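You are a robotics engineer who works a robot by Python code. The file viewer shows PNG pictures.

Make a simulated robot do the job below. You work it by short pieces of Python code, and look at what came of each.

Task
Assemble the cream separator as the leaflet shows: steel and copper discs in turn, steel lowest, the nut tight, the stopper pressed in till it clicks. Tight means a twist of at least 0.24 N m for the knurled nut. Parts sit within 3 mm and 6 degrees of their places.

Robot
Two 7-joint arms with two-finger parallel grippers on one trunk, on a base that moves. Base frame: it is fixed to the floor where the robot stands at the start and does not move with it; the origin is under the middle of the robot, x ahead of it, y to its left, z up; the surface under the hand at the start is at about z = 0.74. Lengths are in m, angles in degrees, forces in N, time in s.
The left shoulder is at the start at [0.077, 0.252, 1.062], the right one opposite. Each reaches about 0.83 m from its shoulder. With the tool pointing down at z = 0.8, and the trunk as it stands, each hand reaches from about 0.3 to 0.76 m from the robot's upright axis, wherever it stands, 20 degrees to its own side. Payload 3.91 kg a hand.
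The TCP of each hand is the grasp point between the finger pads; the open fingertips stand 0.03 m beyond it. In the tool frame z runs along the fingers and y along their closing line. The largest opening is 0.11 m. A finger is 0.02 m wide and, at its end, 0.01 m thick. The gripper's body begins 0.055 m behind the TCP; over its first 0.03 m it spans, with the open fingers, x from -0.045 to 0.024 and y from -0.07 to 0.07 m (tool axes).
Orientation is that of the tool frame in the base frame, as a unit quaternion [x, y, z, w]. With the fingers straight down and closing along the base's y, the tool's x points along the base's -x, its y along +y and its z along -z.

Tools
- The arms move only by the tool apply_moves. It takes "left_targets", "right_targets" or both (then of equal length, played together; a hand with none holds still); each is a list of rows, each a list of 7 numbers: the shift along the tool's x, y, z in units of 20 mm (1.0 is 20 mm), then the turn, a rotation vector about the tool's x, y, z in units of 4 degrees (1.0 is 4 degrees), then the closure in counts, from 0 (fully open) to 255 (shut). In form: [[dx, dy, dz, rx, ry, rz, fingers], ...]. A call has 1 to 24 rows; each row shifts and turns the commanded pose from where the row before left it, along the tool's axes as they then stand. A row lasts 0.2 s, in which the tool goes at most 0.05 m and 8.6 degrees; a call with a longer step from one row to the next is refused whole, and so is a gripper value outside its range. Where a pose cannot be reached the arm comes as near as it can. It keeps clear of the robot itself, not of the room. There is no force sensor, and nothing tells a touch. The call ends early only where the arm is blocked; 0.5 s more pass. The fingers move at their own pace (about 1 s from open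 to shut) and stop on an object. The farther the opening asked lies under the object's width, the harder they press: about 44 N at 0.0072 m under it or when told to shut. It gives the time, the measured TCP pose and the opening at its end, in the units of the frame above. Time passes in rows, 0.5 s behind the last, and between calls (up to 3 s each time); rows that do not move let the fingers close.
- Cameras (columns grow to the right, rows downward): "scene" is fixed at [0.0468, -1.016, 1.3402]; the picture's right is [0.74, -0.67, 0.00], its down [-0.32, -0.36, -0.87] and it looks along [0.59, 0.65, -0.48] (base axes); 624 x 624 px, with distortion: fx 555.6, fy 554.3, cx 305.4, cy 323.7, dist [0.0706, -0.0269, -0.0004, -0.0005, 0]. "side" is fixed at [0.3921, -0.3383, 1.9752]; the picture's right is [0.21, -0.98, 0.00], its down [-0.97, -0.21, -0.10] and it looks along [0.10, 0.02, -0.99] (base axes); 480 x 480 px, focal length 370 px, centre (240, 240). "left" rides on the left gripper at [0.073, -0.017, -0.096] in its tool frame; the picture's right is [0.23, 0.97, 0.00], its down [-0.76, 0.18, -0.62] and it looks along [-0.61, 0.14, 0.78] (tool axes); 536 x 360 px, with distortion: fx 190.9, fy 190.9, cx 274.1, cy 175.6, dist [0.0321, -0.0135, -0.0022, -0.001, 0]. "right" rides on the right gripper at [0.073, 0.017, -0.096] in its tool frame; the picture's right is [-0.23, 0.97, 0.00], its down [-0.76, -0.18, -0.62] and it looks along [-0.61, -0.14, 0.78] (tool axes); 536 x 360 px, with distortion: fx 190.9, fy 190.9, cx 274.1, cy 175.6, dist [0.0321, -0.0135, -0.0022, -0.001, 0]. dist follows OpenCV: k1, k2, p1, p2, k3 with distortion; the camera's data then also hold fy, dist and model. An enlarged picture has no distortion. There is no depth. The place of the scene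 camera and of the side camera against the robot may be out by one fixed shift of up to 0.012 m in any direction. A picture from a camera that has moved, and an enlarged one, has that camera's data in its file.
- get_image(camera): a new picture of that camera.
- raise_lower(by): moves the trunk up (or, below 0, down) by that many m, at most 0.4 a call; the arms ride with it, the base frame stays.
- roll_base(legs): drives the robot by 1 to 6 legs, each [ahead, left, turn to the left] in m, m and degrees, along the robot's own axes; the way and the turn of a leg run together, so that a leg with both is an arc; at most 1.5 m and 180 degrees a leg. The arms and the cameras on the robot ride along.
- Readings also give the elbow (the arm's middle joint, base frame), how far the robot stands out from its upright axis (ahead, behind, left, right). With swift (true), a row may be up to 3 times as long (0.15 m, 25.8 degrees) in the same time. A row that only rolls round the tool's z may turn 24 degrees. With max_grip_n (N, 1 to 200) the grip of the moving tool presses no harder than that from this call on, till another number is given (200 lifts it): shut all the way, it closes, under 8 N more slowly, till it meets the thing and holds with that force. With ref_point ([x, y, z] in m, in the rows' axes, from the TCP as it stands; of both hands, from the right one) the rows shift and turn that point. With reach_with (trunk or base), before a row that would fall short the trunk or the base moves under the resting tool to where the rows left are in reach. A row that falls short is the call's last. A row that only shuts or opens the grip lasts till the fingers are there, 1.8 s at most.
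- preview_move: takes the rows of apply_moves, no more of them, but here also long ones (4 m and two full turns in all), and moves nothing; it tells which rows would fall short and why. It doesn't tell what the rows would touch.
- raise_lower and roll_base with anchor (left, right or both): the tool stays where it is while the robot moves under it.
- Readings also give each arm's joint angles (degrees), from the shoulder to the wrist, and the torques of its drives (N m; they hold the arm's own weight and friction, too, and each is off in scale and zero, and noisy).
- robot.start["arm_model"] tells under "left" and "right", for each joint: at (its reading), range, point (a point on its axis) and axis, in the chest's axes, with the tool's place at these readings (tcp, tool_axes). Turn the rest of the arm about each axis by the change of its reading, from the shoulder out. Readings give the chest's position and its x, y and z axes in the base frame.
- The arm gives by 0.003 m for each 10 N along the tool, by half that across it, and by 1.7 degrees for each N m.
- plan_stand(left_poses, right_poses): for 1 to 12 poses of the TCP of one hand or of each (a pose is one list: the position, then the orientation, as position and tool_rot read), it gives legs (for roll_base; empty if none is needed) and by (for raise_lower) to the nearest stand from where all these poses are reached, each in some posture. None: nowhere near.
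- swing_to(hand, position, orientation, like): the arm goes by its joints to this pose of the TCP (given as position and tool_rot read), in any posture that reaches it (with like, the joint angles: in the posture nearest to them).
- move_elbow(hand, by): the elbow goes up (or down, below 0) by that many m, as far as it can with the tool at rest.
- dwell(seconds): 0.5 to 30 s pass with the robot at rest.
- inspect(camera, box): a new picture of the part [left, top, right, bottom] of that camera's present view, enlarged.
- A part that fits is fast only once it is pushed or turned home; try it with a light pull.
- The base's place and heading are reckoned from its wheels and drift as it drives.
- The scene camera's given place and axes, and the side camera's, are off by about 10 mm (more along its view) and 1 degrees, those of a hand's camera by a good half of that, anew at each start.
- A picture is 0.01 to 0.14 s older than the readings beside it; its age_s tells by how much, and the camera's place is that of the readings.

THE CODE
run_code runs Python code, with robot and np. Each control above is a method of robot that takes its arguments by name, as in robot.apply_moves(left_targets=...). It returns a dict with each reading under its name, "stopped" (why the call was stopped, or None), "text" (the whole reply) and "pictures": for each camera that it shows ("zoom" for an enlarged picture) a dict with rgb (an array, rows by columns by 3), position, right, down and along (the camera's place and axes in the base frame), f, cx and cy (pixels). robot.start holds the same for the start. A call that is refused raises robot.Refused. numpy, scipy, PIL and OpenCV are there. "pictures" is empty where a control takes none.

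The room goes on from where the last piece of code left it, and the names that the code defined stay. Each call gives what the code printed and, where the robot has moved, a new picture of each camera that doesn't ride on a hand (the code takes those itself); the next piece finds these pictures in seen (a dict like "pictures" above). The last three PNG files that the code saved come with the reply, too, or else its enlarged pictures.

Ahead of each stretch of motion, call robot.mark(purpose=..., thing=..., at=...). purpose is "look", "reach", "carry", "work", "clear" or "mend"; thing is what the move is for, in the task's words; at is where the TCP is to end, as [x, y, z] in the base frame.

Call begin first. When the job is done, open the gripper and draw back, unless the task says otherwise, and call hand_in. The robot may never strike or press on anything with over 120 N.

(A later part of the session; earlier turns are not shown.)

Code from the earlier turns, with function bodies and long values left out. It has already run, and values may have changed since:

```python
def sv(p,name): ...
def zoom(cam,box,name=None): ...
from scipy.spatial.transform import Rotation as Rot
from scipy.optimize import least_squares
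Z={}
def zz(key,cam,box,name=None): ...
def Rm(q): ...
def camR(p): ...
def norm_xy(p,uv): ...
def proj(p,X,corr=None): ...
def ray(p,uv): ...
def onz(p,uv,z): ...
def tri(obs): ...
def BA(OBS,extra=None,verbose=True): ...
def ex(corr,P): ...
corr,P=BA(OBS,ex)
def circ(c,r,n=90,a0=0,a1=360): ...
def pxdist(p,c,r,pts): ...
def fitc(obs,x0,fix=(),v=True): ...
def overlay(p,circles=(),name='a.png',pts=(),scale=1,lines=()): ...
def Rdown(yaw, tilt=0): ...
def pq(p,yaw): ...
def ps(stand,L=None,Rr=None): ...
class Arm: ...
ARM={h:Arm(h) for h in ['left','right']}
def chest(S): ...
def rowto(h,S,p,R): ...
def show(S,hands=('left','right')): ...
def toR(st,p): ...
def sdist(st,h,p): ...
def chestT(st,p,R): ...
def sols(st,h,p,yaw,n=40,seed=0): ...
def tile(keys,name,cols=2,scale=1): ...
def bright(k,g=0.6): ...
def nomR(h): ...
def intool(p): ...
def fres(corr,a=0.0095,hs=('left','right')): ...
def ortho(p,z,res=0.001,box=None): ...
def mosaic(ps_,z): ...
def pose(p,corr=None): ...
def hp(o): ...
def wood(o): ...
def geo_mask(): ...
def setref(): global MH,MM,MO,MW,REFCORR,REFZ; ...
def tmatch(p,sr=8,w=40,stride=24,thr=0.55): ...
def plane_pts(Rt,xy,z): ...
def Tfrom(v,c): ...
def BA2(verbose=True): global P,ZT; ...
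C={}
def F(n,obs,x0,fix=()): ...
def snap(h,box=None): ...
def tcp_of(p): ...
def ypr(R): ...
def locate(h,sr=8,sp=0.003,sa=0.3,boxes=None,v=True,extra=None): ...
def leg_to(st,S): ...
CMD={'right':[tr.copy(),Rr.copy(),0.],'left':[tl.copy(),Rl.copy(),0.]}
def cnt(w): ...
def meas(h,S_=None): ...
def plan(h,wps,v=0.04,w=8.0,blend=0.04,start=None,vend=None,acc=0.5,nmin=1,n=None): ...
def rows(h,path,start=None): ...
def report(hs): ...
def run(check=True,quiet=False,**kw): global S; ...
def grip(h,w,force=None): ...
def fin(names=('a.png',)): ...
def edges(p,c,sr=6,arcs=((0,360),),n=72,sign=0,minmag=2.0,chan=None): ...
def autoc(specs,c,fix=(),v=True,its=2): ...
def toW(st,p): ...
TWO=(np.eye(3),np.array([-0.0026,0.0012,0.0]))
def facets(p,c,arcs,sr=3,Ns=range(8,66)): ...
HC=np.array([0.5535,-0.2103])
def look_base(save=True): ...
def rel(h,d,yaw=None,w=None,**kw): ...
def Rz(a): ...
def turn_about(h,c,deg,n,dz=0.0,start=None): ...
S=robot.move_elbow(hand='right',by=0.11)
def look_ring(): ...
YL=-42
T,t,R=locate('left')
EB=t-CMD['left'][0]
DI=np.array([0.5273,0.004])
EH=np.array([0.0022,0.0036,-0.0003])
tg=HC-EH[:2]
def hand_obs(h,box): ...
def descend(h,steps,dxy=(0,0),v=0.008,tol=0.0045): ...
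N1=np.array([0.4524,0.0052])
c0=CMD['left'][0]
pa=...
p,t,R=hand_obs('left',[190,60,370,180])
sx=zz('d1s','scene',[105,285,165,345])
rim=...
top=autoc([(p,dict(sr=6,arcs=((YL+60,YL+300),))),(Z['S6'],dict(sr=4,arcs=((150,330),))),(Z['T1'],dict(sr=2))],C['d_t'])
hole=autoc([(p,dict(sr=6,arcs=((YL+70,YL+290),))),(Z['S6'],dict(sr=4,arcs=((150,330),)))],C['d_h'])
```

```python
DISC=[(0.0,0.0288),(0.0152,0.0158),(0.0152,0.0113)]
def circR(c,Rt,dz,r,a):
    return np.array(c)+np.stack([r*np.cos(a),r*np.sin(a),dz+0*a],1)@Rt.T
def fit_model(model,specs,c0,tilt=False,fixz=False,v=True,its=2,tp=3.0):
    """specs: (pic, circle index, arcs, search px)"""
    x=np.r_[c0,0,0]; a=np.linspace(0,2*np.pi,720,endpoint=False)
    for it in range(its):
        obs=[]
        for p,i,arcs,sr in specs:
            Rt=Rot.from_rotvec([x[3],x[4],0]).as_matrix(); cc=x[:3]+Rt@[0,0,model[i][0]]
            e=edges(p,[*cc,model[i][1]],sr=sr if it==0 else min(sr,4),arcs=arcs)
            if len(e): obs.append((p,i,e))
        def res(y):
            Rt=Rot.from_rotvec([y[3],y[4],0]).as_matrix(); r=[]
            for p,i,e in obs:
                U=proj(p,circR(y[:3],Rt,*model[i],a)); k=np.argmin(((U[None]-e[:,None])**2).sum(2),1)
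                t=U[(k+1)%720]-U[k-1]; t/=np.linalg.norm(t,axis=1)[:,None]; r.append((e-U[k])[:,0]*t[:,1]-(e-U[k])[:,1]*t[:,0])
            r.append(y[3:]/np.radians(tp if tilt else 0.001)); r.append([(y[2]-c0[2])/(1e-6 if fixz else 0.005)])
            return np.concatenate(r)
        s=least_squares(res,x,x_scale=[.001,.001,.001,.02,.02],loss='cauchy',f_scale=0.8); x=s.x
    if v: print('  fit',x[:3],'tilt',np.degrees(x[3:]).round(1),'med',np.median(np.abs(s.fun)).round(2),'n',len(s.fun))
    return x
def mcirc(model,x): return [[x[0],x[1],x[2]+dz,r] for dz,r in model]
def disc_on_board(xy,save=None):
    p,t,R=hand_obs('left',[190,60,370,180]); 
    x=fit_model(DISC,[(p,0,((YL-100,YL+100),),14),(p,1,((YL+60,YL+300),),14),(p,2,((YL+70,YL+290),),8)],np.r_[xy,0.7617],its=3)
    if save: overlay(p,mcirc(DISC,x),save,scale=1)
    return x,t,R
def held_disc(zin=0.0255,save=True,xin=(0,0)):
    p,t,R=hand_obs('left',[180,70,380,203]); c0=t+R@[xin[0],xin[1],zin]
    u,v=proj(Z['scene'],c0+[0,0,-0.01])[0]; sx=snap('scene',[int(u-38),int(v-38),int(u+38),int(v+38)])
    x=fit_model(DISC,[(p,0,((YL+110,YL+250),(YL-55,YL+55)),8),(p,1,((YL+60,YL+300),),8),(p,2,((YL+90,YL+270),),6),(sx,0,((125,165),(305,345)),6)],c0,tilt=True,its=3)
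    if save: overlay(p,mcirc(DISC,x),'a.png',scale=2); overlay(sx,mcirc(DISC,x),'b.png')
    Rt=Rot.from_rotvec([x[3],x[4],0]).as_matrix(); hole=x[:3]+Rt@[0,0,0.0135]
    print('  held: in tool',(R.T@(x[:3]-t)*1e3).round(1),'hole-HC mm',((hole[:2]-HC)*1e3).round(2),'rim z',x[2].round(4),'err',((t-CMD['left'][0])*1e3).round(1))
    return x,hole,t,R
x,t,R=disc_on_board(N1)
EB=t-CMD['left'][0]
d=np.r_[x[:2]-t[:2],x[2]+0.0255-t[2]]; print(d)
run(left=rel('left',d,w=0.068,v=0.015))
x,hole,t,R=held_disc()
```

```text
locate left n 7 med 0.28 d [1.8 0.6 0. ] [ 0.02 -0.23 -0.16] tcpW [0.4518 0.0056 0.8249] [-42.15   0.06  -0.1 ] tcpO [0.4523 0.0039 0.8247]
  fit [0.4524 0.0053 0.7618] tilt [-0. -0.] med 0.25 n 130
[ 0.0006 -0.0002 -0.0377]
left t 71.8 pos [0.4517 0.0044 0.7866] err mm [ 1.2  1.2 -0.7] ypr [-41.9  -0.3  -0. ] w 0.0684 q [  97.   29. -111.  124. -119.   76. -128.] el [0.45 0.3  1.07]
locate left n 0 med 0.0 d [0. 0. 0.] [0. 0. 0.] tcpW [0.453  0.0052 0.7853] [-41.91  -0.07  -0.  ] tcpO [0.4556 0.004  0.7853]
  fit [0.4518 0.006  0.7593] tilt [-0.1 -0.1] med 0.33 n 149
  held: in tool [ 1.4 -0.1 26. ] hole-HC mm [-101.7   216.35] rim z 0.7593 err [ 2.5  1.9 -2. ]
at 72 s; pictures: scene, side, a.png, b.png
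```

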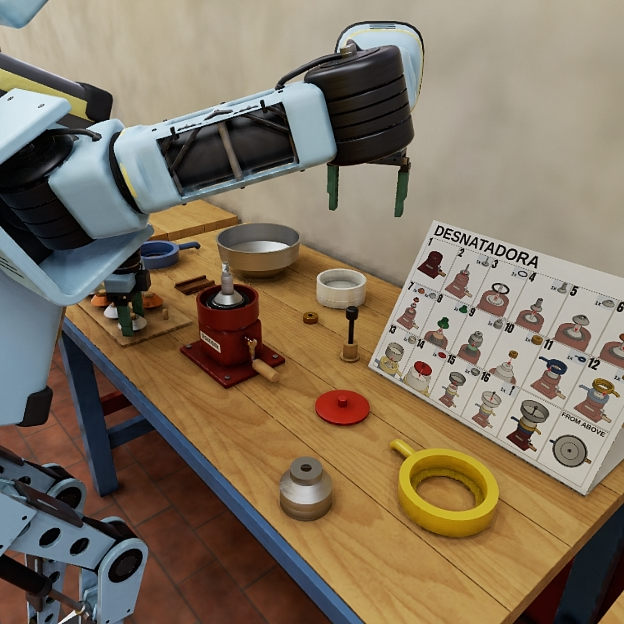

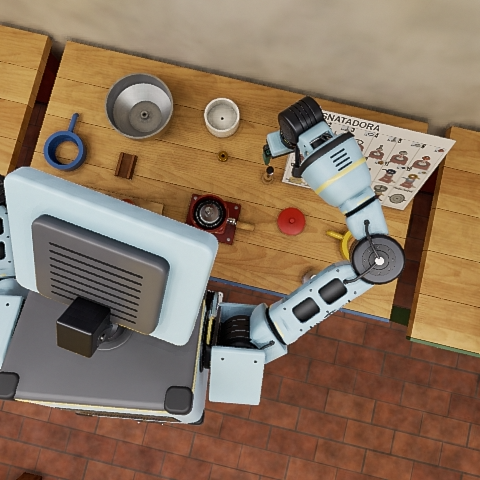

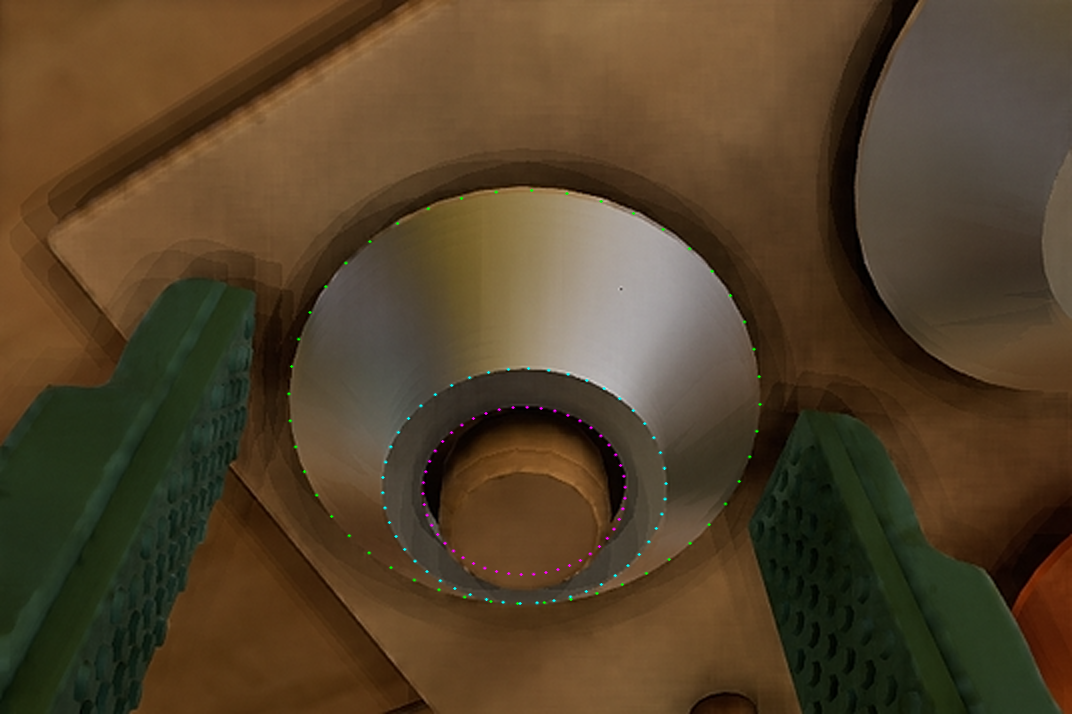

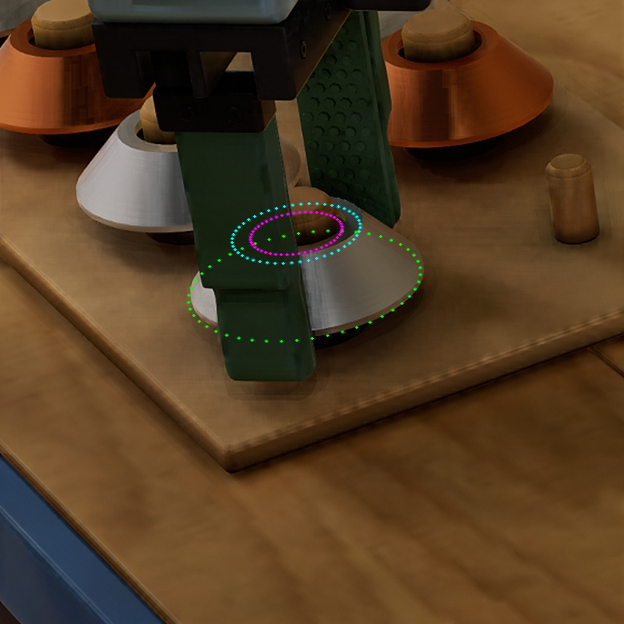

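```python
EH=np.array([0.0022,0.0032,-0.0003])
def carry_disc(xin=(0.0,0.0),zstop=0.94,name='steel disc',zend=0.9):
    robot.mark(purpose='carry',thing=name,at=[*map(float,HC),float(zend)])
    c0=CMD['left'][0]; tg=HC-EH[:2]-(Rdown(YL)@[xin[0],xin[1],0])[:2]
    u=(tg-c0[:2])/np.linalg.norm(tg-c0[:2])
    pa=plan('left',[((*c0[:2],0.86),None,None),((*(tg-u*0.11),1.0),None,None),((*tg,1.003),None,None),((*tg,0.978),None,None)],blend=[0.035,0.06,0.02],v=0.04)
    pa+=plan('left',[((*tg,zstop),None,None)],start=pa[-1],v=0.016,acc=1.0)
    # the held part's underside must pass over the spindle
    for q,_,_ in pa:
        dd=np.hypot(*(q[:2]-tg))
        assert not(0.002<dd<0.075 and q[2]<0.985) and not(0.002<dd<0.11 and q[2]<0.93),(q,dd)
    run(left=pa)
grip('left',0.0,force=12)
carry_disc((0.0014,0),name='steel disc 1')
x,hole,t,R=held_disc(0.026,xin=(0.0014,0))
```

```text
left t 73.0 pos [0.4517 0.0044 0.7867] err mm [ 1.2  1.2 -0.6] ypr [-41.9  -0.3  -0. ] w 0.0572 q [  97.   29. -111.  124. -119.   76. -128.] el [0.45 0.3  1.07]
left t 76.7 pos [ 0.5531 -0.2119  0.9405] err mm [0.8 2.5 0.5] ypr [-41.9  -0.   -0.1] w 0.0572 q [ 112.   -8.  -94.   88.  -92.   86. -134.] el [0.51 0.09 1.15]
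locate left n 162 med 0.18 d [1.2 1.6 0.4] [-0.06  0.08 -0.21] tcpW [ 0.5538 -0.2115  0.9416] [-42.09   0.03  -0.12] tcpO [ 0.5554 -0.214   0.9412]
  fit [ 0.553  -0.2108  0.9152] tilt [-0.2 -0.5] med 0.34 n 148
  held: in tool [ 1.1  0.  26.3] hole-HC mm [-0.62 -0.42] rim z 0.9152 err [1.4 3.  1.6]
at 77 s; pictures: scene, side, a.png, b.png
```

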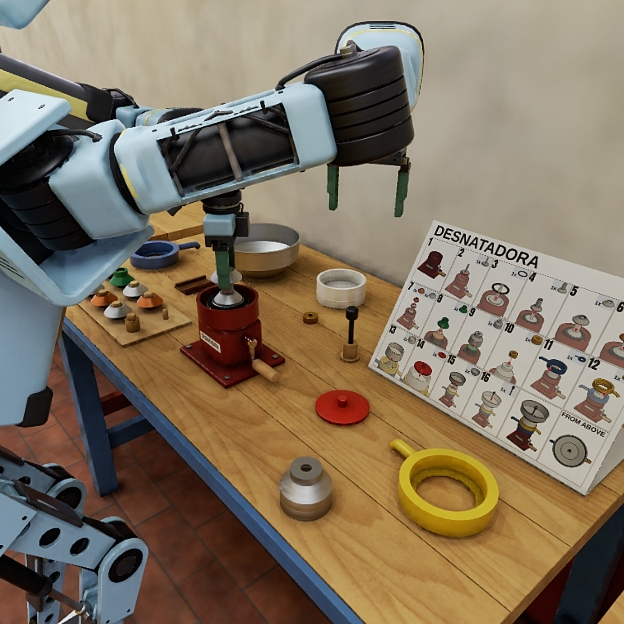

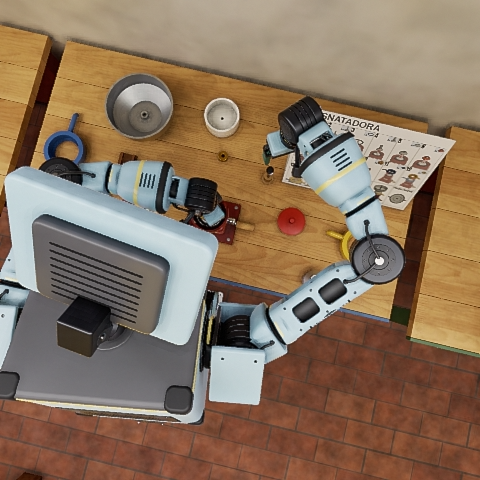

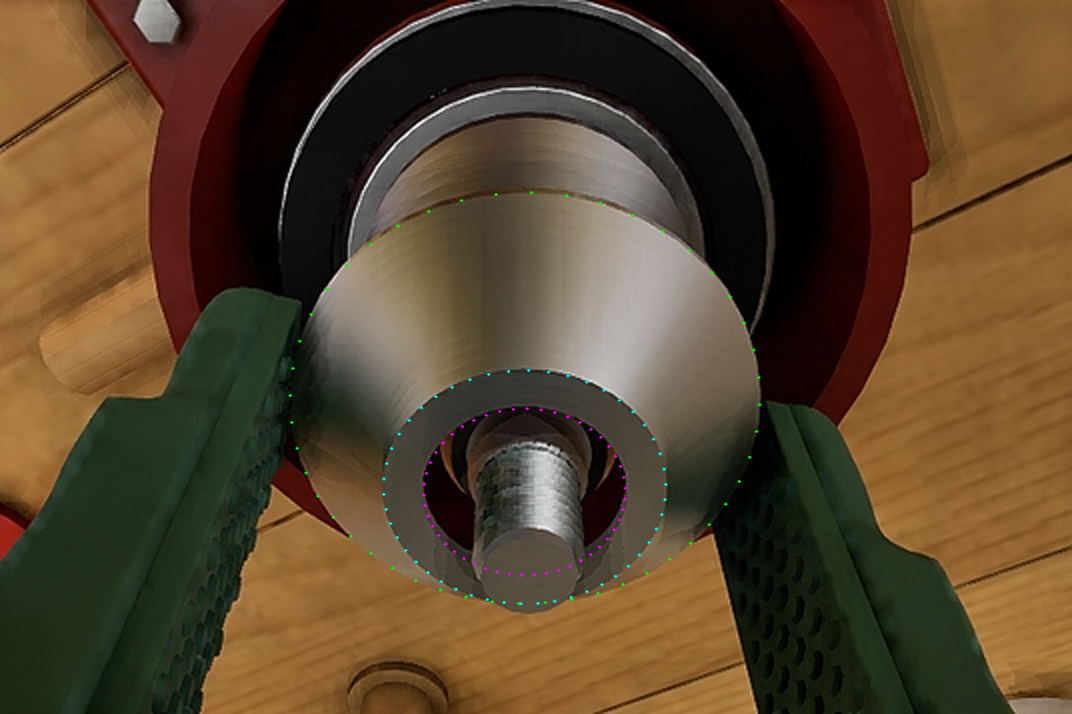

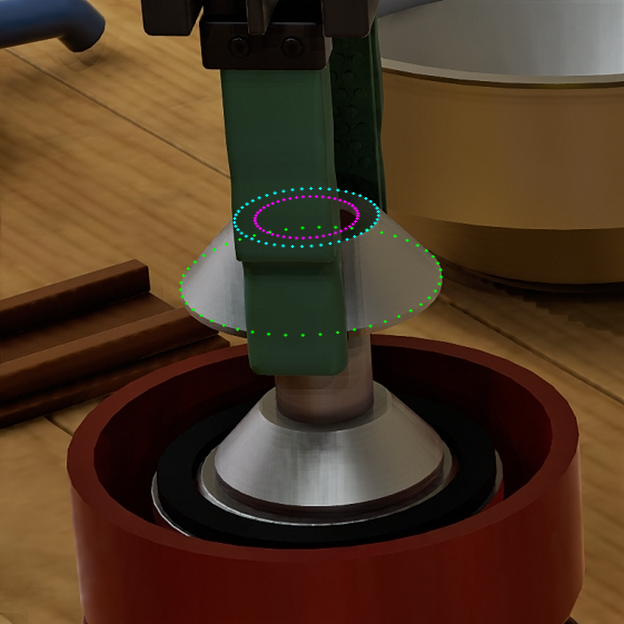

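```python
TC=HC+[0.0003,-0.0002]
d=TC-hole[:2]; c0=CMD['left'][0]
run(left=plan('left',[(c0+[*d,-0.003],None,None),(c0+[*d,-0.016],None,None)],v=0.005,blend=0.002))
x,hole,t,R=held_disc(0.026,xin=(0.0011,0))
if abs(x[3:]).max()<0.06 and (R.T@(x[:3]-t))[2]>0.0245:
    run(left=rel('left',[*(TC-hole[:2])*0.7,0.9010-t[2]],v=0.008))
    x,hole,t,R=held_disc(0.026,xin=(0.0011,0))
```

```text
left t 78.2 pos [ 0.555  -0.2117  0.9235] err mm [ 1.7  2.5 -0.5] ypr [-41.9   0.    0. ] w 0.0572 q [ 111.   -8.  -95.   87.  -93.   85. -135.] el [0.51 0.09 1.14]
locate left n 142 med 0.21 d [1.5 1.2 1.3] [-0.07 -0.08 -0.32] tcpW [ 0.556  -0.2114  0.9246] [-42.1    0.05  -0.12] tcpO [ 0.5572 -0.2133  0.9232]
  fit [ 0.5553 -0.2107  0.8983] tilt [-0.1 -0.4] med 0.29 n 148
  held: in tool [ 1.1  0.  26.3] hole-HC mm [ 1.68 -0.34] rim z 0.8983 err [2.8 2.9 0.6]
left t 79.6 pos [ 0.5536 -0.2105  0.9001] err mm [ 1.3  3.6 -0.3] ypr [-41.9   0.    0. ] w 0.0572 q [ 109.   -8.  -97.   86.  -95.   83. -135.] el [0.51 0.09 1.13]
locate left n 116 med 0.19 d [2.4 0.4 0.2] [ 0.06 -0.05 -0.3 ] tcpW [ 0.5548 -0.2107  0.9016] [-42.11   0.05  -0.11] tcpO [ 0.5551 -0.2121  0.9014]
  fit [ 0.5541 -0.2099  0.8753] tilt [-0.2 -0.6] med 0.33 n 136
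  held: in tool [ 1.1  0.1 26.3] hole-HC mm [0.42 0.41] rim z 0.8753 err [2.5 3.4 1.2]
at 80 s; pictures: scene, side, a.png, b.png
```

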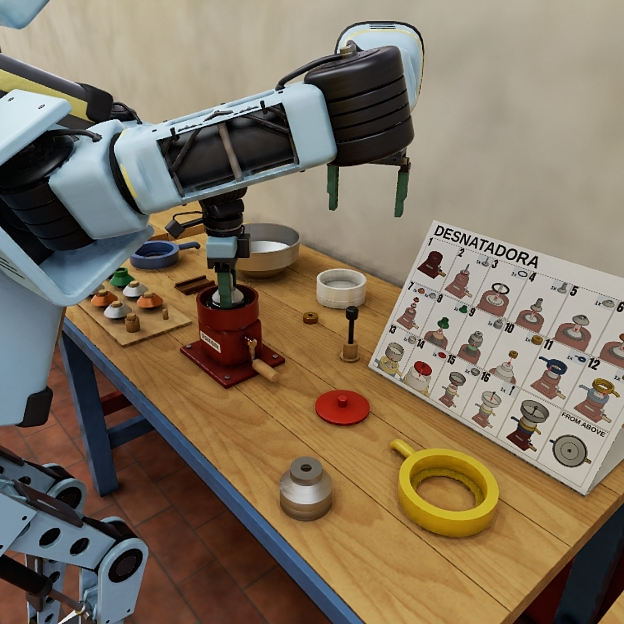

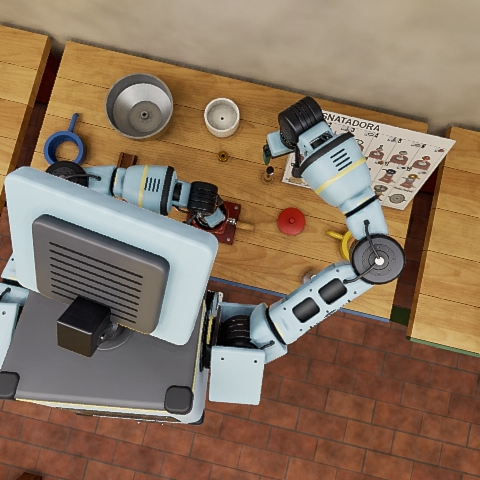

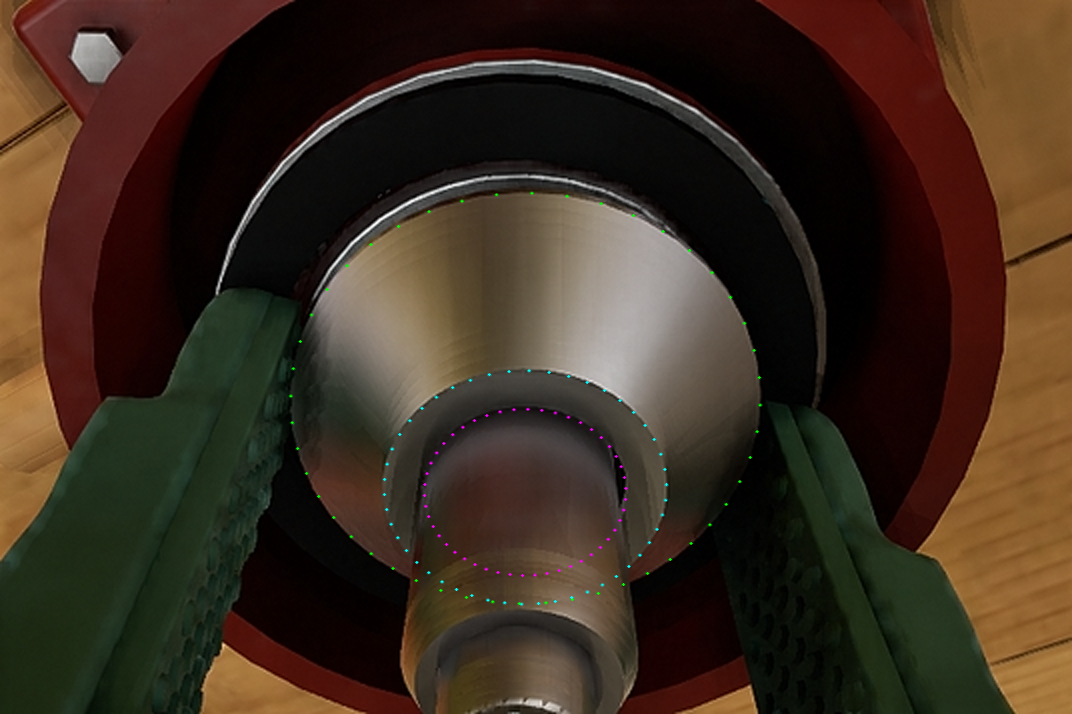

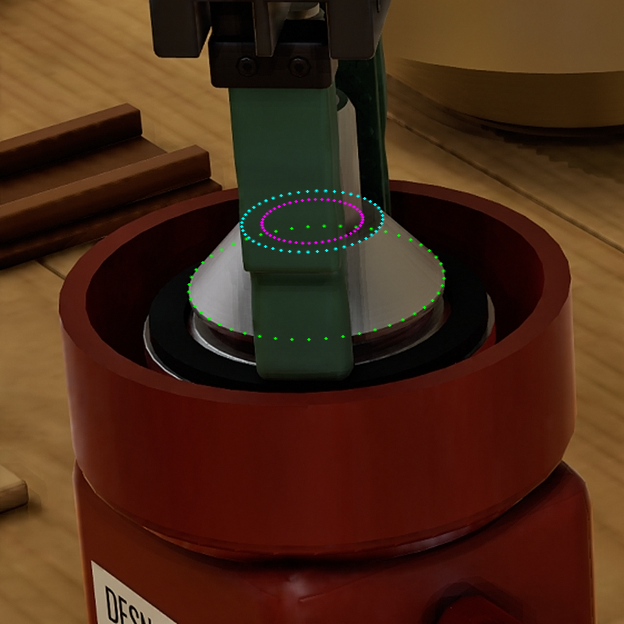

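```python
def seated_disc(zguess,save=True):
    p,t,R=hand_obs('left',[180,70,380,203]); c0=np.r_[TC,zguess]
    u,v=proj(Z['scene'],c0)[0]; sx=snap('scene',[int(u-38),int(v-38),int(u+38),int(v+38)])
    x=fit_model(DISC,[(p,1,((YL+70,YL+290),),12),(p,2,((YL+110,YL+250),),8),(p,0,((YL+110,YL+150),(YL+210,YL+250)),6)],c0,tilt=False,its=3)
    if save: overlay(p,mcirc(DISC,x),'a.png',scale=2); overlay(sx,mcirc(DISC,x),'b.png')
    print('  seated: off mm',((x[:2]-HC)*1e3).round(2),'rim z',x[2].round(4)); return x
def to_disc(xy,name,w=0.072,z=0.825):
    robot.mark(purpose='reach',thing=name,at=[*map(float,xy),0.788])
    c0=CMD['left'][0]; tg=np.array(xy)-EB[:2]; u=(tg-c0[:2])/np.linalg.norm(tg-c0[:2])
    pa=plan('left',[((*c0[:2],1.005),None,None),((*(c0[:2]+u*0.11),0.99),None,w),((*tg,0.88),None,w),((*tg,z),None,w)],blend=[0.022,0.05,0.04])
    for q,_,_ in pa:
        dd=np.hypot(*(q[:2]-c0[:2])); assert not(0.004<dd<0.07 and q[2]<0.983) and not(0.004<dd<0.115 and q[2]<0.93),(q,dd)
    run(left=pa)
robot.mark(purpose='clear',thing='steel disc 1',at=[*map(float,HC),1.0])
grip('left',0.066)
SEAT=[seated_disc(0.873)]
POS={k:P[k][:2].copy() for k in ['n2','n3','n4','n5','f2','f3','f5']}
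to_disc(POS['f2'],'copper disc 1')
zz('x','scene',[190,245,266,321],'b.png')
x,t,R=disc_on_board(POS['f2'],save='c.png'); print('err',t-CMD['left'][0])
```

```text
left t 80.2 pos [ 0.5536 -0.2106  0.9001] err mm [ 1.3  3.5 -0.3] ypr [-41.9   0.    0. ] w 0.0661 q [ 109.   -8.  -97.   86.  -95.   83. -135.] el [0.51 0.09 1.13]
locate left n 118 med 0.19 d [2.4 0.5 0.2] [ 0.06 -0.05 -0.3 ] tcpW [ 0.5548 -0.2107  0.9016] [-42.11   0.06  -0.12] tcpO [ 0.5551 -0.2121  0.9014]
  fit [ 0.5536 -0.2098  0.8727] tilt [-0.  0.] med 0.36 n 87
  seated: off mm [0.14 0.52] rim z 0.8727
left t 83.6 pos [0.5277 0.0761 0.8234] err mm [ 1.6  1.9 -1.6] ypr [-41.8   0.    0. ] w 0.0722 q [ 101.   40. -103.  117. -109.   76. -149.] el [0.42 0.35 1.1 ]
x (624, 624, 3) 4560.5 945.6 645.9
locate left n 33 med 0.21 d [1.7 0.1 2.4] [-0.05 -0.05 -0.28] tcpW [0.5289 0.0757 0.8253] [-42.13   0.    -0.1 ] tcpO [0.5298 0.0748 0.8229]
  fit [0.5284 0.0765 0.7621] tilt [-0. -0.] med 0.23 n 129
err [0.0028 0.0015 0.0003]
at 84 s; pictures: scene, side, a.png, b.png, c.png
```

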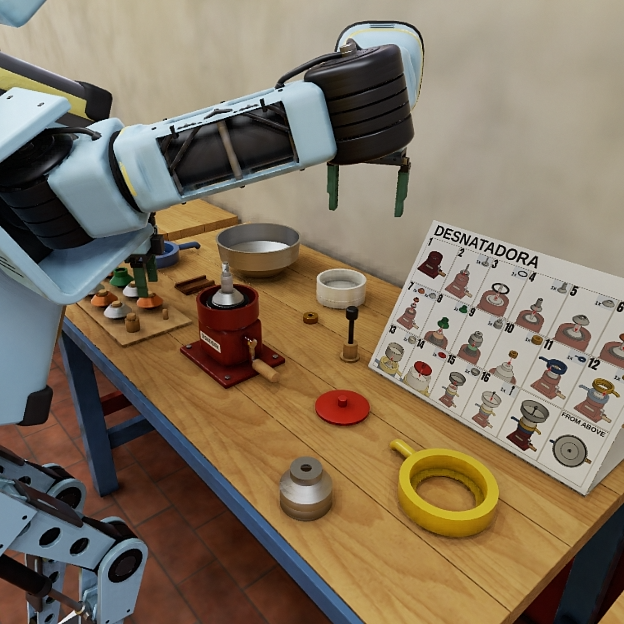

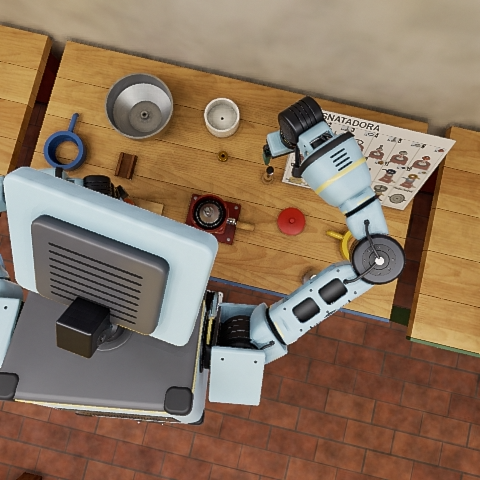

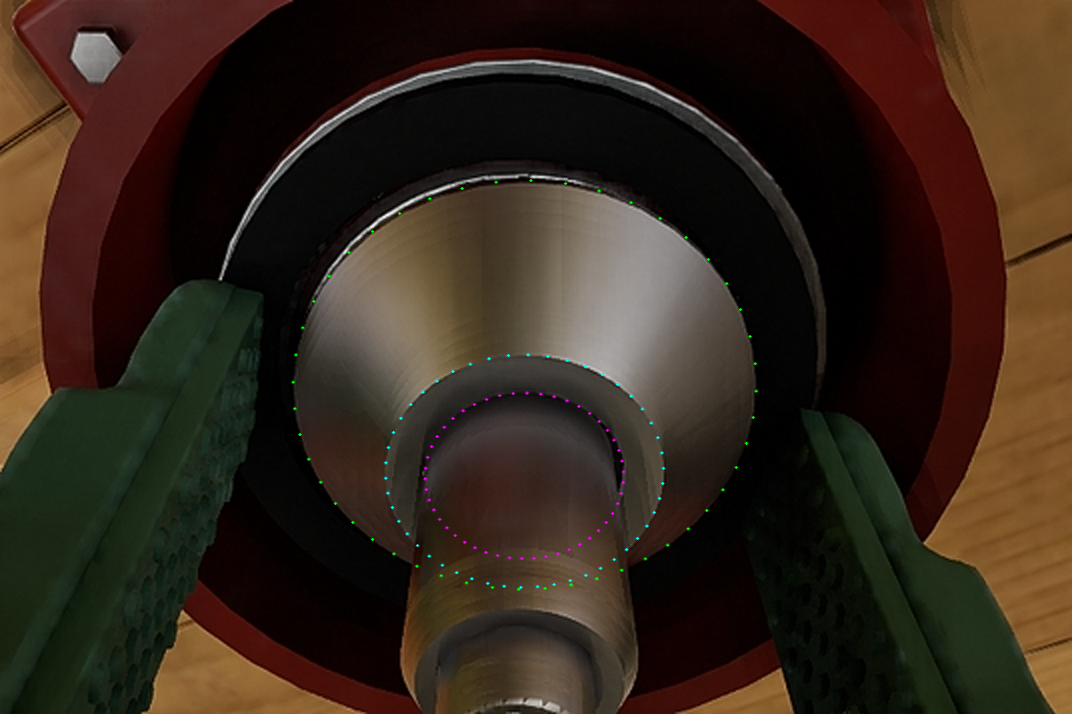

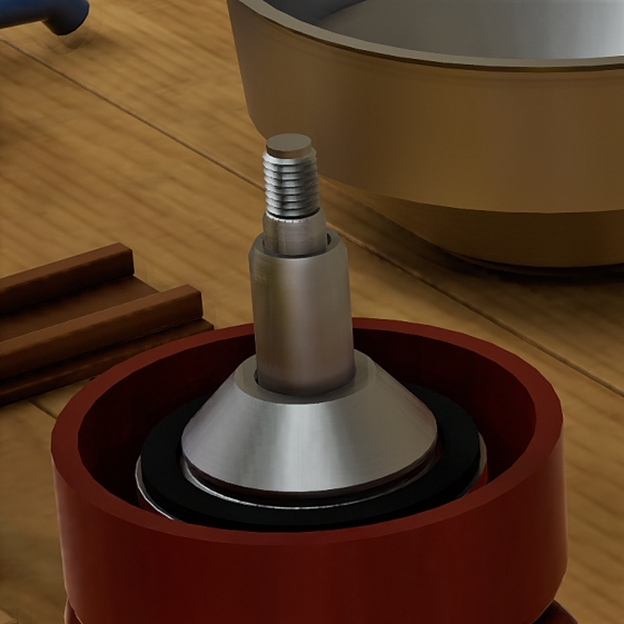

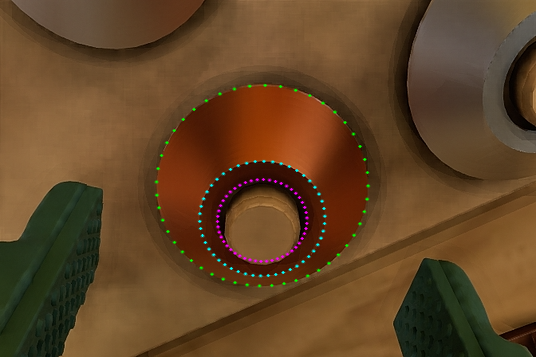

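```python
def in_tool_disc():
    p=intool(snap('left',[180,70,380,203])); p['T']=(Rdown(YL),np.array([0,0,1.0]))
    x=fit_model(DISC,[(p,0,((YL+110,YL+250),(YL-55,YL+55)),12),(p,1,((YL+60,YL+300),),12),(p,2,((YL+90,YL+270),),6)],np.array([0,0,1-0.026]),tilt=True,its=3,v=False)
    q=Rdown(YL).T@(x[:3]-[0,0,1]); print('  in tool',(q*1e3).round(1),'tilt',np.degrees(x[3:]).round(1),'w',S['left_grip_width']); return q,x[3:]
def pick_disc(x,t):
    global EB
    EB=t-CMD['left'][0]
    run(left=rel('left',np.r_[x[:2]-t[:2],x[2]+0.0255-t[2]],w=0.068,v=0.015),quiet=True)
    q,tl=in_tool_disc()
    assert abs(q[0])<0.004 and abs(q[1])<0.003 and 0.023<q[2]<0.0275,q
    run(check=False,quiet=True,left=[(CMD['left'][0],CMD['left'][1],255.)],max_grip_n=12)
    q,tl=in_tool_disc()
    assert 0.055<S['left_grip_width']<0.059 and abs(tl).max()<0.06
    return q
def place_disc(q,name):
    zend=SEAT[-1][2]+0.0308
    carry_disc(q[:2],name=name,zend=zend)
    x,hole,t,R=held_disc(q[2],xin=q[:2])
    assert abs(x[3:]).max()<0.06 and np.linalg.norm(hole[:2]-HC)<0.003
    d=0.7*(TC-hole[:2]); c0=CMD['left'][0]
    run(left=plan('left',[(c0+[*d,-0.003],None,None),(c0+[*d,-0.016],None,None)],v=0.005,blend=0.002),quiet=True)
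    x,hole,t,R=held_disc(q[2],xin=q[:2])
    assert abs(x[3:]).max()<0.06 and (R.T@(x[:3]-t))[2]>q[2]-0.0015
    run(left=rel('left',[*(TC-hole[:2])*0.5,zend-t[2]],v=0.008),quiet=True)
    x,hole,t,R=held_disc(q[2],xin=q[:2])
    assert abs(x[3:]).max()<0.08 and x[2]<SEAT[-1][2]+0.008
    robot.mark(purpose='clear',thing=name,at=[*map(float,HC),1.0])
    run(check=False,quiet=True,left=[(CMD['left'][0],CMD['left'][1],cnt(0.066))])
    SEAT.append(seated_disc(SEAT[-1][2]+0.003)); print('  pitch mm',round((SEAT[-1][2]-SEAT[-2][2])*1e3,2))
TC=HC+[0.0001,0.0]
q=pick_disc(x,t); place_disc(q,'copper disc 1')
x_,y_,h_=S['robot x, y, heading']; stB=(x_+TWO[1][0],y_+TWO[1][1],h_)
POS['f4']=np.array([0.5306,0.2202])
for k in ['n2','n3','n4','n5','f3','f4','f5']:
    qq,e=ARM['left'].ik(*chestT(stB,(*POS[k],0.79),Rdown(-42)),[101,40,-103,117,-109,76,-149],mar=-20); print(k,qq.round(),round(e,4))
```

```text
in tool [-0.   0.1 26.5] tilt [-0.   0.3] w 0.0688
  in tool [-0.1 -0.2 26.4] tilt [-0.1  0.4] w 0.0575
left t 90.3 pos [ 0.5538 -0.2103  0.9399] err mm [ 2.5  3.  -0.1] ypr [-41.8  -0.1   0. ] w 0.0575 q [ 112.   -8.  -94.   88.  -92.   86. -134.] el [0.51 0.09 1.15]
locate left n 159 med 0.17 d [1.1 2.1 1.7] [-0.03  0.07 -0.25] tcpW [ 0.5545 -0.2097  0.9406] [-42.07   0.02  -0.08] tcpO [ 0.5562 -0.2127  0.939 ]
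  fit [ 0.555  -0.2102  0.9137] tilt [-0.5 -0.2] med 0.43 n 145
  held: in tool [-0.7 -0.  26.9] hole-HC mm [1.43 0.23] rim z 0.9137 err [3.2 3.6 0.6]
locate left n 142 med 0.17 d [1.3 1.  0.7] [-0.14  0.12 -0.19] tcpW [ 0.5528 -0.2104  0.9239] [-42.1    0.07  -0.07] tcpO [ 0.5544 -0.2122  0.9233]
  fit [ 0.5533 -0.2108  0.897 ] tilt [-0.3 -0.3] med 0.4 n 134
  held: in tool [-0.6 -0.  26.9] hole-HC mm [-0.29 -0.45] rim z 0.897 err [ 2.4  3.1 -0.1]
locate left n 117 med 0.18 d [0.5 0.2 0.7] [ 0.02  0.02 -0.12] tcpW [ 0.5536 -0.2108  0.9048] [-42.09   0.07  -0.04] tcpO [ 0.5558 -0.2121  0.9041]
  fit [ 0.5541 -0.2113  0.8778] tilt [-0.4 -0.1] med 0.42 n 131
  held: in tool [-0.6 -0.  26.9] hole-HC mm [ 0.6  -0.88] rim z 0.8778 err [3.1 2.4 1.2]
locate left n 117 med 0.19 d [0.5 0.2 0.6] [ 0.    0.01 -0.12] tcpW [ 0.5536 -0.2106  0.9046] [-42.09   0.1   -0.05] tcpO [ 0.5558 -0.2119  0.9041]
  fit [ 0.5537 -0.2107  0.876 ] tilt [0. 0.] med 0.17 n 64
  seated: off mm [ 0.21 -0.37] rim z 0.876
  pitch mm 3.3
n2 [  96.   44. -108.  128. -120.   75. -140.] 0.0002
n3 [  97.   57. -109.  128. -119.   71. -152.] 0.0
n4 [  99.   68. -110.  125. -116.   67. -166.] 0.0001
n5 [ 100.   76. -110.  119. -111.   63. -181.] 0.0001
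f3 [  99.   50. -105.  114. -111.   70. -160.] 0.0001
f4 [ 100.   59. -106.  111. -108.   67. -173.] 0.0
f5 [ 101.   65. -106.  106. -104.   65. -186.] 0.0
at 94 s; pictures: scene, side, a.png, b.png
```

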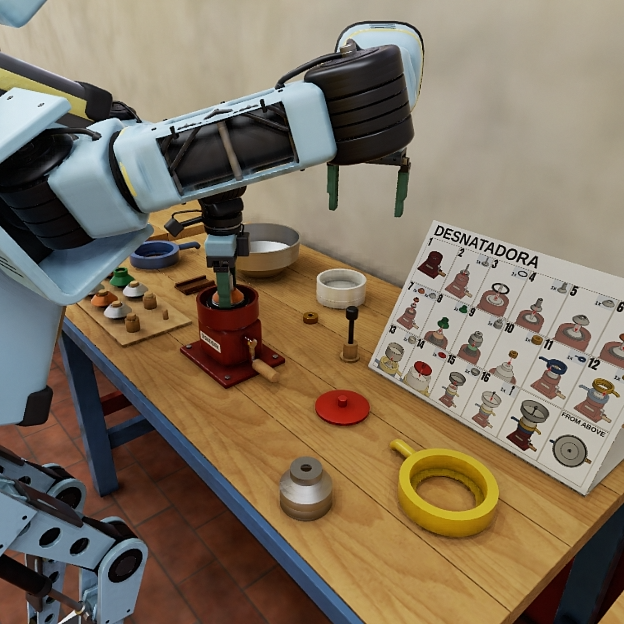

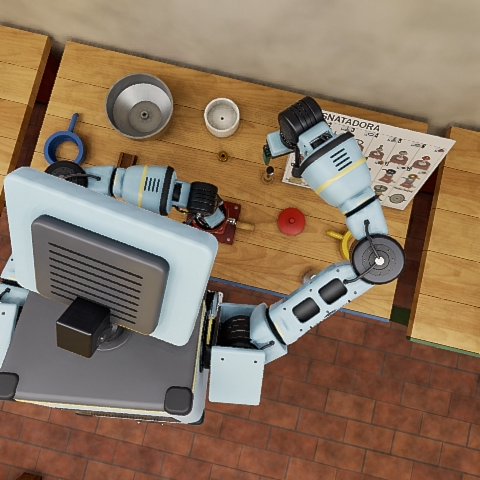

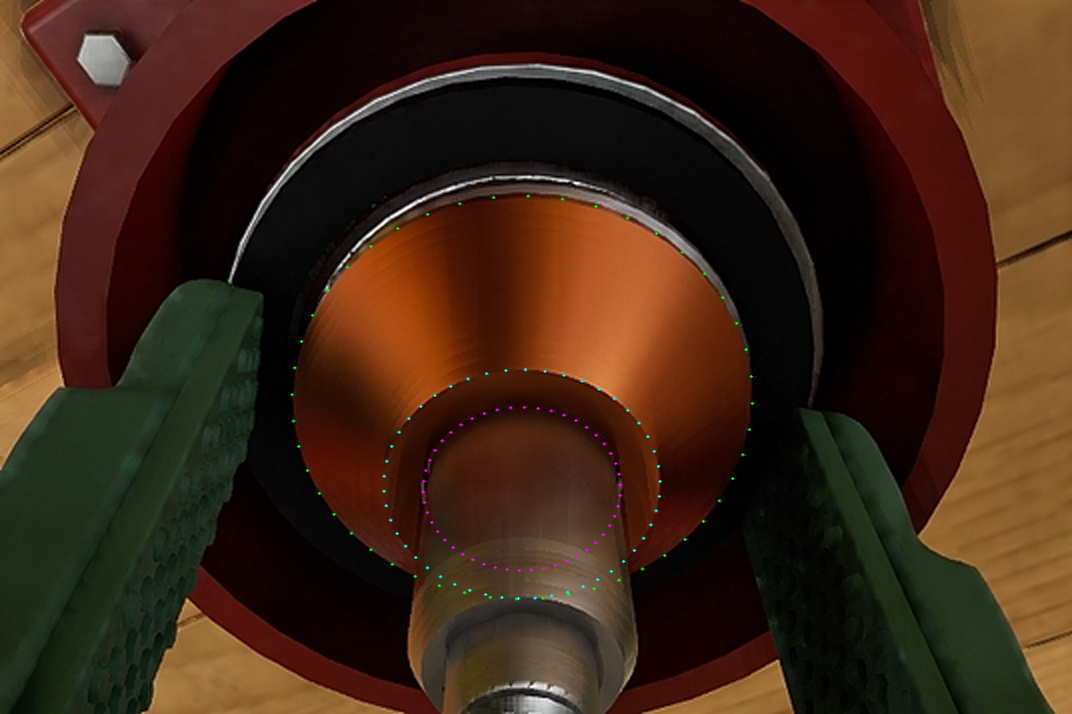

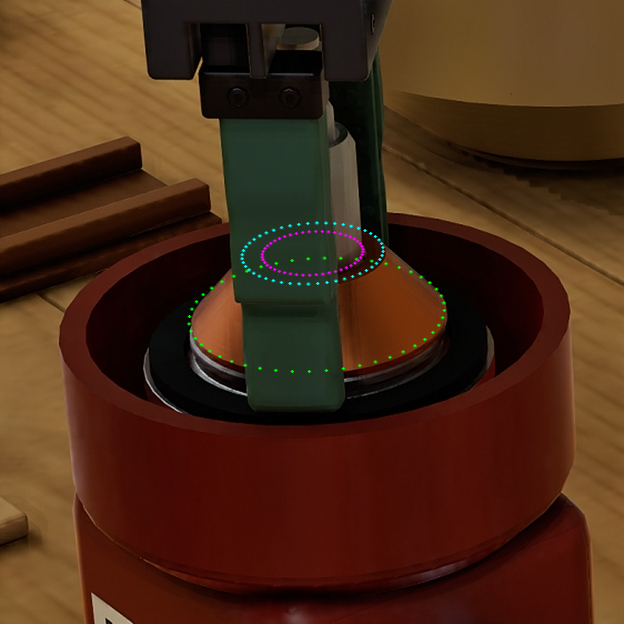

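```python
def cur_yaw(h='left'): return ypr(CMD[h][1])[0]
def disc_on_board(xy,save=None):
    p,t,R=hand_obs('left',[190,60,370,180]); Y=cur_yaw()
    x=fit_model(DISC,[(p,0,((Y-100,Y+100),),14),(p,1,((Y+60,Y+300),),14),(p,2,((Y+70,Y+290),),8)],np.r_[xy,0.7617],its=3)
    if save: overlay(p,mcirc(DISC,x),save,scale=1)
    c=proj(p,circ([x[0],x[1],x[2]+0.007],0.023,40)).round().astype(int); print('  colour',np.asarray(p['rgb'])[c[:,1],c[:,0]].mean(0).round())
    return x,t,R
def to_disc(xy,name,w=0.072,z=0.825,yaw=None):
    robot.mark(purpose='reach',thing=name,at=[*map(float,xy),0.788])
    yaw=YL if yaw is None else yaw
    c0=CMD['left'][0]; tg=np.array(xy)-EB[:2]; u=(tg-c0[:2])/np.linalg.norm(tg-c0[:2])
    pa=plan('left',[((*c0[:2],1.005),None,None),((*(c0[:2]+u*0.11),0.99),YL+0.3*(yaw-YL),w),((*tg,0.88),yaw,w),((*tg,z),None,w)],blend=[0.022,0.05,0.04])
    for q,_,_ in pa:
        dd=np.hypot(*(q[:2]-c0[:2])); assert not(0.004<dd<0.07 and q[2]<0.983) and not(0.004<dd<0.115 and q[2]<0.93),(q,dd)
    run(left=pa)
def carry_disc(xin=(0.0,0.0),zstop=0.94,name='steel disc',zend=0.9,dz=0.0):
    robot.mark(purpose='carry',thing=name,at=[*map(float,HC),float(zend)])
    c0=CMD['left'][0]; tg=HC-EH[:2]-(Rdown(YL)@[xin[0],xin[1],0])[:2]; y0=cur_yaw()
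    u=(tg-c0[:2])/np.linalg.norm(tg-c0[:2])
    pa=plan('left',[((*c0[:2],0.86+dz),None,None),((*(tg-u*0.11),1.0+dz),YL+0.2*(y0-YL),None),((*tg,1.003+dz),YL,None),((*tg,0.978+dz),None,None)],blend=[0.035,0.06,0.02],v=0.04)
    if zstop<0.977+dz: pa+=plan('left',[((*tg,zstop),None,None)],start=pa[-1],v=0.016,acc=1.0)
    for q,_,_ in pa:
        dd=np.hypot(*(q[:2]-tg))
        assert not(0.002<dd<0.075 and q[2]<0.985+dz) and not(0.002<dd<0.11 and q[2]<0.93+dz),(q,dd)
    run(left=pa)
def place_disc(q,name):
    zend=SEAT[-1][2]+0.0306
    carry_disc(q[:2],name=name,zend=zend)
    x,hole,t,R=held_disc(q[2],xin=q[:2])
    assert abs(x[3:]).max()<0.06 and np.linalg.norm(hole[:2]-HC)<0.003
    d=0.6*(TC-hole[:2]); c0=CMD['left'][0]; dz=zend-t[2]
    run(left=plan('left',[(c0+[*d,-0.003],None,None),(c0+[*d,dz],None,None)],v=0.0055,blend=0.002),quiet=True)
    x,hole,t,R=held_disc(q[2],xin=q[:2])
    assert abs(x[3:]).max()<0.08 and x[2]<SEAT[-1][2]+0.008
    robot.mark(purpose='clear',thing=name,at=[*map(float,HC),1.0])
    run(check=False,quiet=True,left=[(CMD['left'][0],CMD['left'][1],cnt(0.066))])
    SEAT.append(seated_disc(SEAT[-1][2]+0.003)); print('  pitch mm',round((SEAT[-1][2]-SEAT[-2][2])*1e3,2))
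    assert 0.002<SEAT[-1][2]-SEAT[-2][2]<0.0045
def do_disc(k,name,yaw=None):
    print('==',name)
    to_disc(POS[k],name,yaw=yaw); x,t,R=disc_on_board(POS[k],save='c.png'); q=pick_disc(x,t); place_disc(q,name)
EH=np.array([0.0025,0.0031,0.0003])
do_disc('n2','steel disc 2')
do_disc('n3','copper disc 2')
```

```text
== steel disc 2
left t 97.3 pos [0.4515 0.0779 0.8244] err mm [ 1.   2.7 -0.6] ypr [-41.8   0.    0.1] w 0.0721 q [ 100.   45. -107.  132. -116.   78. -138.] el [0.39 0.37 1.09]
locate left n 9 med 0.28 d [ 2.1 -0.3  1.9] [ 0.04 -0.12 -0.04] tcpW [0.4526 0.0754 0.8258] [-42.11   0.18   0.09] tcpO [0.453  0.0745 0.8238]
  fit [0.4534 0.0768 0.7621] tilt [ 0. -0.] med 0.25 n 125
  colour [106.  83.  59.]
  in tool [ 0.2 -0.6 25.4] tilt [-0.1  0.2] w 0.0679
  in tool [ 0.2 -0.1 25.3] tilt [-0.  0.] w 0.0568
left t 104.4 pos [ 0.5526 -0.2109  0.9393] err mm [ 1.4  2.5 -0.7] ypr [-41.9   0.1   0.1] w 0.057 q [ 111.   -8.  -94.   88.  -92.   86. -134.] el [0.51 0.09 1.15]
locate left n 158 med 0.17 d [0.8 0.3 2. ] [ 0.03 -0.11 -0.24] tcpW [ 0.5532 -0.2107  0.9405] [-42.12   0.09  -0.  ] tcpO [ 0.555  -0.212   0.9384]
  fit [ 0.5537 -0.211   0.9144] tilt [-0.1 -0.5] med 0.34 n 149
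  held: in tool [-0.5  0.1 26.1] hole-HC mm [ 0.04 -0.66] rim z 0.9144 err [2.  2.7 0.5]
locate left n 125 med 0.18 d [1.8 2.  1.9] [-0.03 -0.05 -0.24] tcpW [ 0.5534 -0.2095  0.9076] [-42.14   0.16   0.01] tcpO [ 0.5543 -0.2124  0.9056]
  fit [ 0.5538 -0.2098  0.8815] tilt [-0.2 -0.6] med 0.34 n 141
  held: in tool [-0.4  0.  26. ] hole-HC mm [0.15 0.59] rim z 0.8815 err [2.1 3.5 1.5]
locate left n 122 med 0.19 d [1.5 1.  2.1] [ 0.   -0.06 -0.21] tcpW [ 0.5534 -0.2094  0.9063] [-42.12   0.13   0.01] tcpO [ 0.5546 -0.2114  0.9041]
  fit [ 0.5538 -0.2099  0.8783] tilt [-0. -0.] med 0.3 n 84
  seated: off mm [0.26 0.42] rim z 0.8783
  pitch mm 2.33
== copper disc 2
left t 110.5 pos [0.4547 0.1518 0.8234] err mm [ 1.8  2.4 -1.6] ypr [-41.9   0.2  -0.1] w 0.0711 q [ 100.   59. -106.  132. -115.   75. -152.] el [0.33 0.42 1.11]
locate left n 1 med 0.18 d [ 1.6 -0.5  1. ] [-0.06 -0.05  0.07] tcpW [0.4547 0.1506 0.8257] [-41.9    0.12  -0.18] tcpO [0.4556 0.1498 0.8246]
  fit [0.4534 0.1503 0.7621] tilt [-0. -0.] med 0.22 n 127
  colour [99. 42. 11.]
  in tool [-0.2 -0.5 25.7] tilt [0.1 0.3] w 0.068
  in tool [-0.4 -0.1 25.6] tilt [-0.1  0.5] w 0.0572
left t 117.3 pos [ 0.554  -0.2102  0.9376] err mm [ 3.2  2.9 -2.4] ypr [-41.9   0.1  -0.1] w 0.0569 q [ 112.   -8.  -94.   88.  -92.   87. -134.] el [0.51 0.1  1.15]
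locate left n 157 med 0.18 d [1.5 0.9 1.2] [-0.04  0.01 -0.23] tcpW [ 0.5538 -0.21    0.94  ] [-42.16   0.06  -0.08] tcpO [ 0.555  -0.2118  0.9388]
  fit [ 0.5546 -0.2107  0.9137] tilt [-0.4 -0. ] med 0.4 n 144
  held: in tool [-1.   0.  26.3] hole-HC mm [ 1.05 -0.27] rim z 0.9137 err [ 3.   3.1 -0. ]
locate left n 128 med 0.18 d [0.9 0.6 0.2] [-0.01  0.09 -0.24] tcpW [ 0.5529 -0.2092  0.9104] [-42.17   0.13  -0.07] tcpO [ 0.5549 -0.2107  0.9103]
  fit [ 0.5536 -0.2098  0.8842] tilt [-0.5 -0.1] med 0.61 n 130
  held: in tool [-0.9  0.  26.2] hole-HC mm [0.07 0.61] rim z 0.8842 err [2.6 3.7 1.5]
locate left n 125 med 0.18 d [2.1 0.9 2.2] [ 0.05  0.03 -0.22] tcpW [ 0.5531 -0.209   0.9092] [-42.14   0.14  -0.05] tcpO [ 0.5538 -0.211   0.9071]
  fit [ 0.5536 -0.2092  0.8818] tilt [-0.  0.] med 0.48 n 80
  seated: off mm [0.06 1.11] rim z 0.8818
  pitch mm 3.56
at 120 s; pictures: scene, side, c.png, a.png, b.png
```

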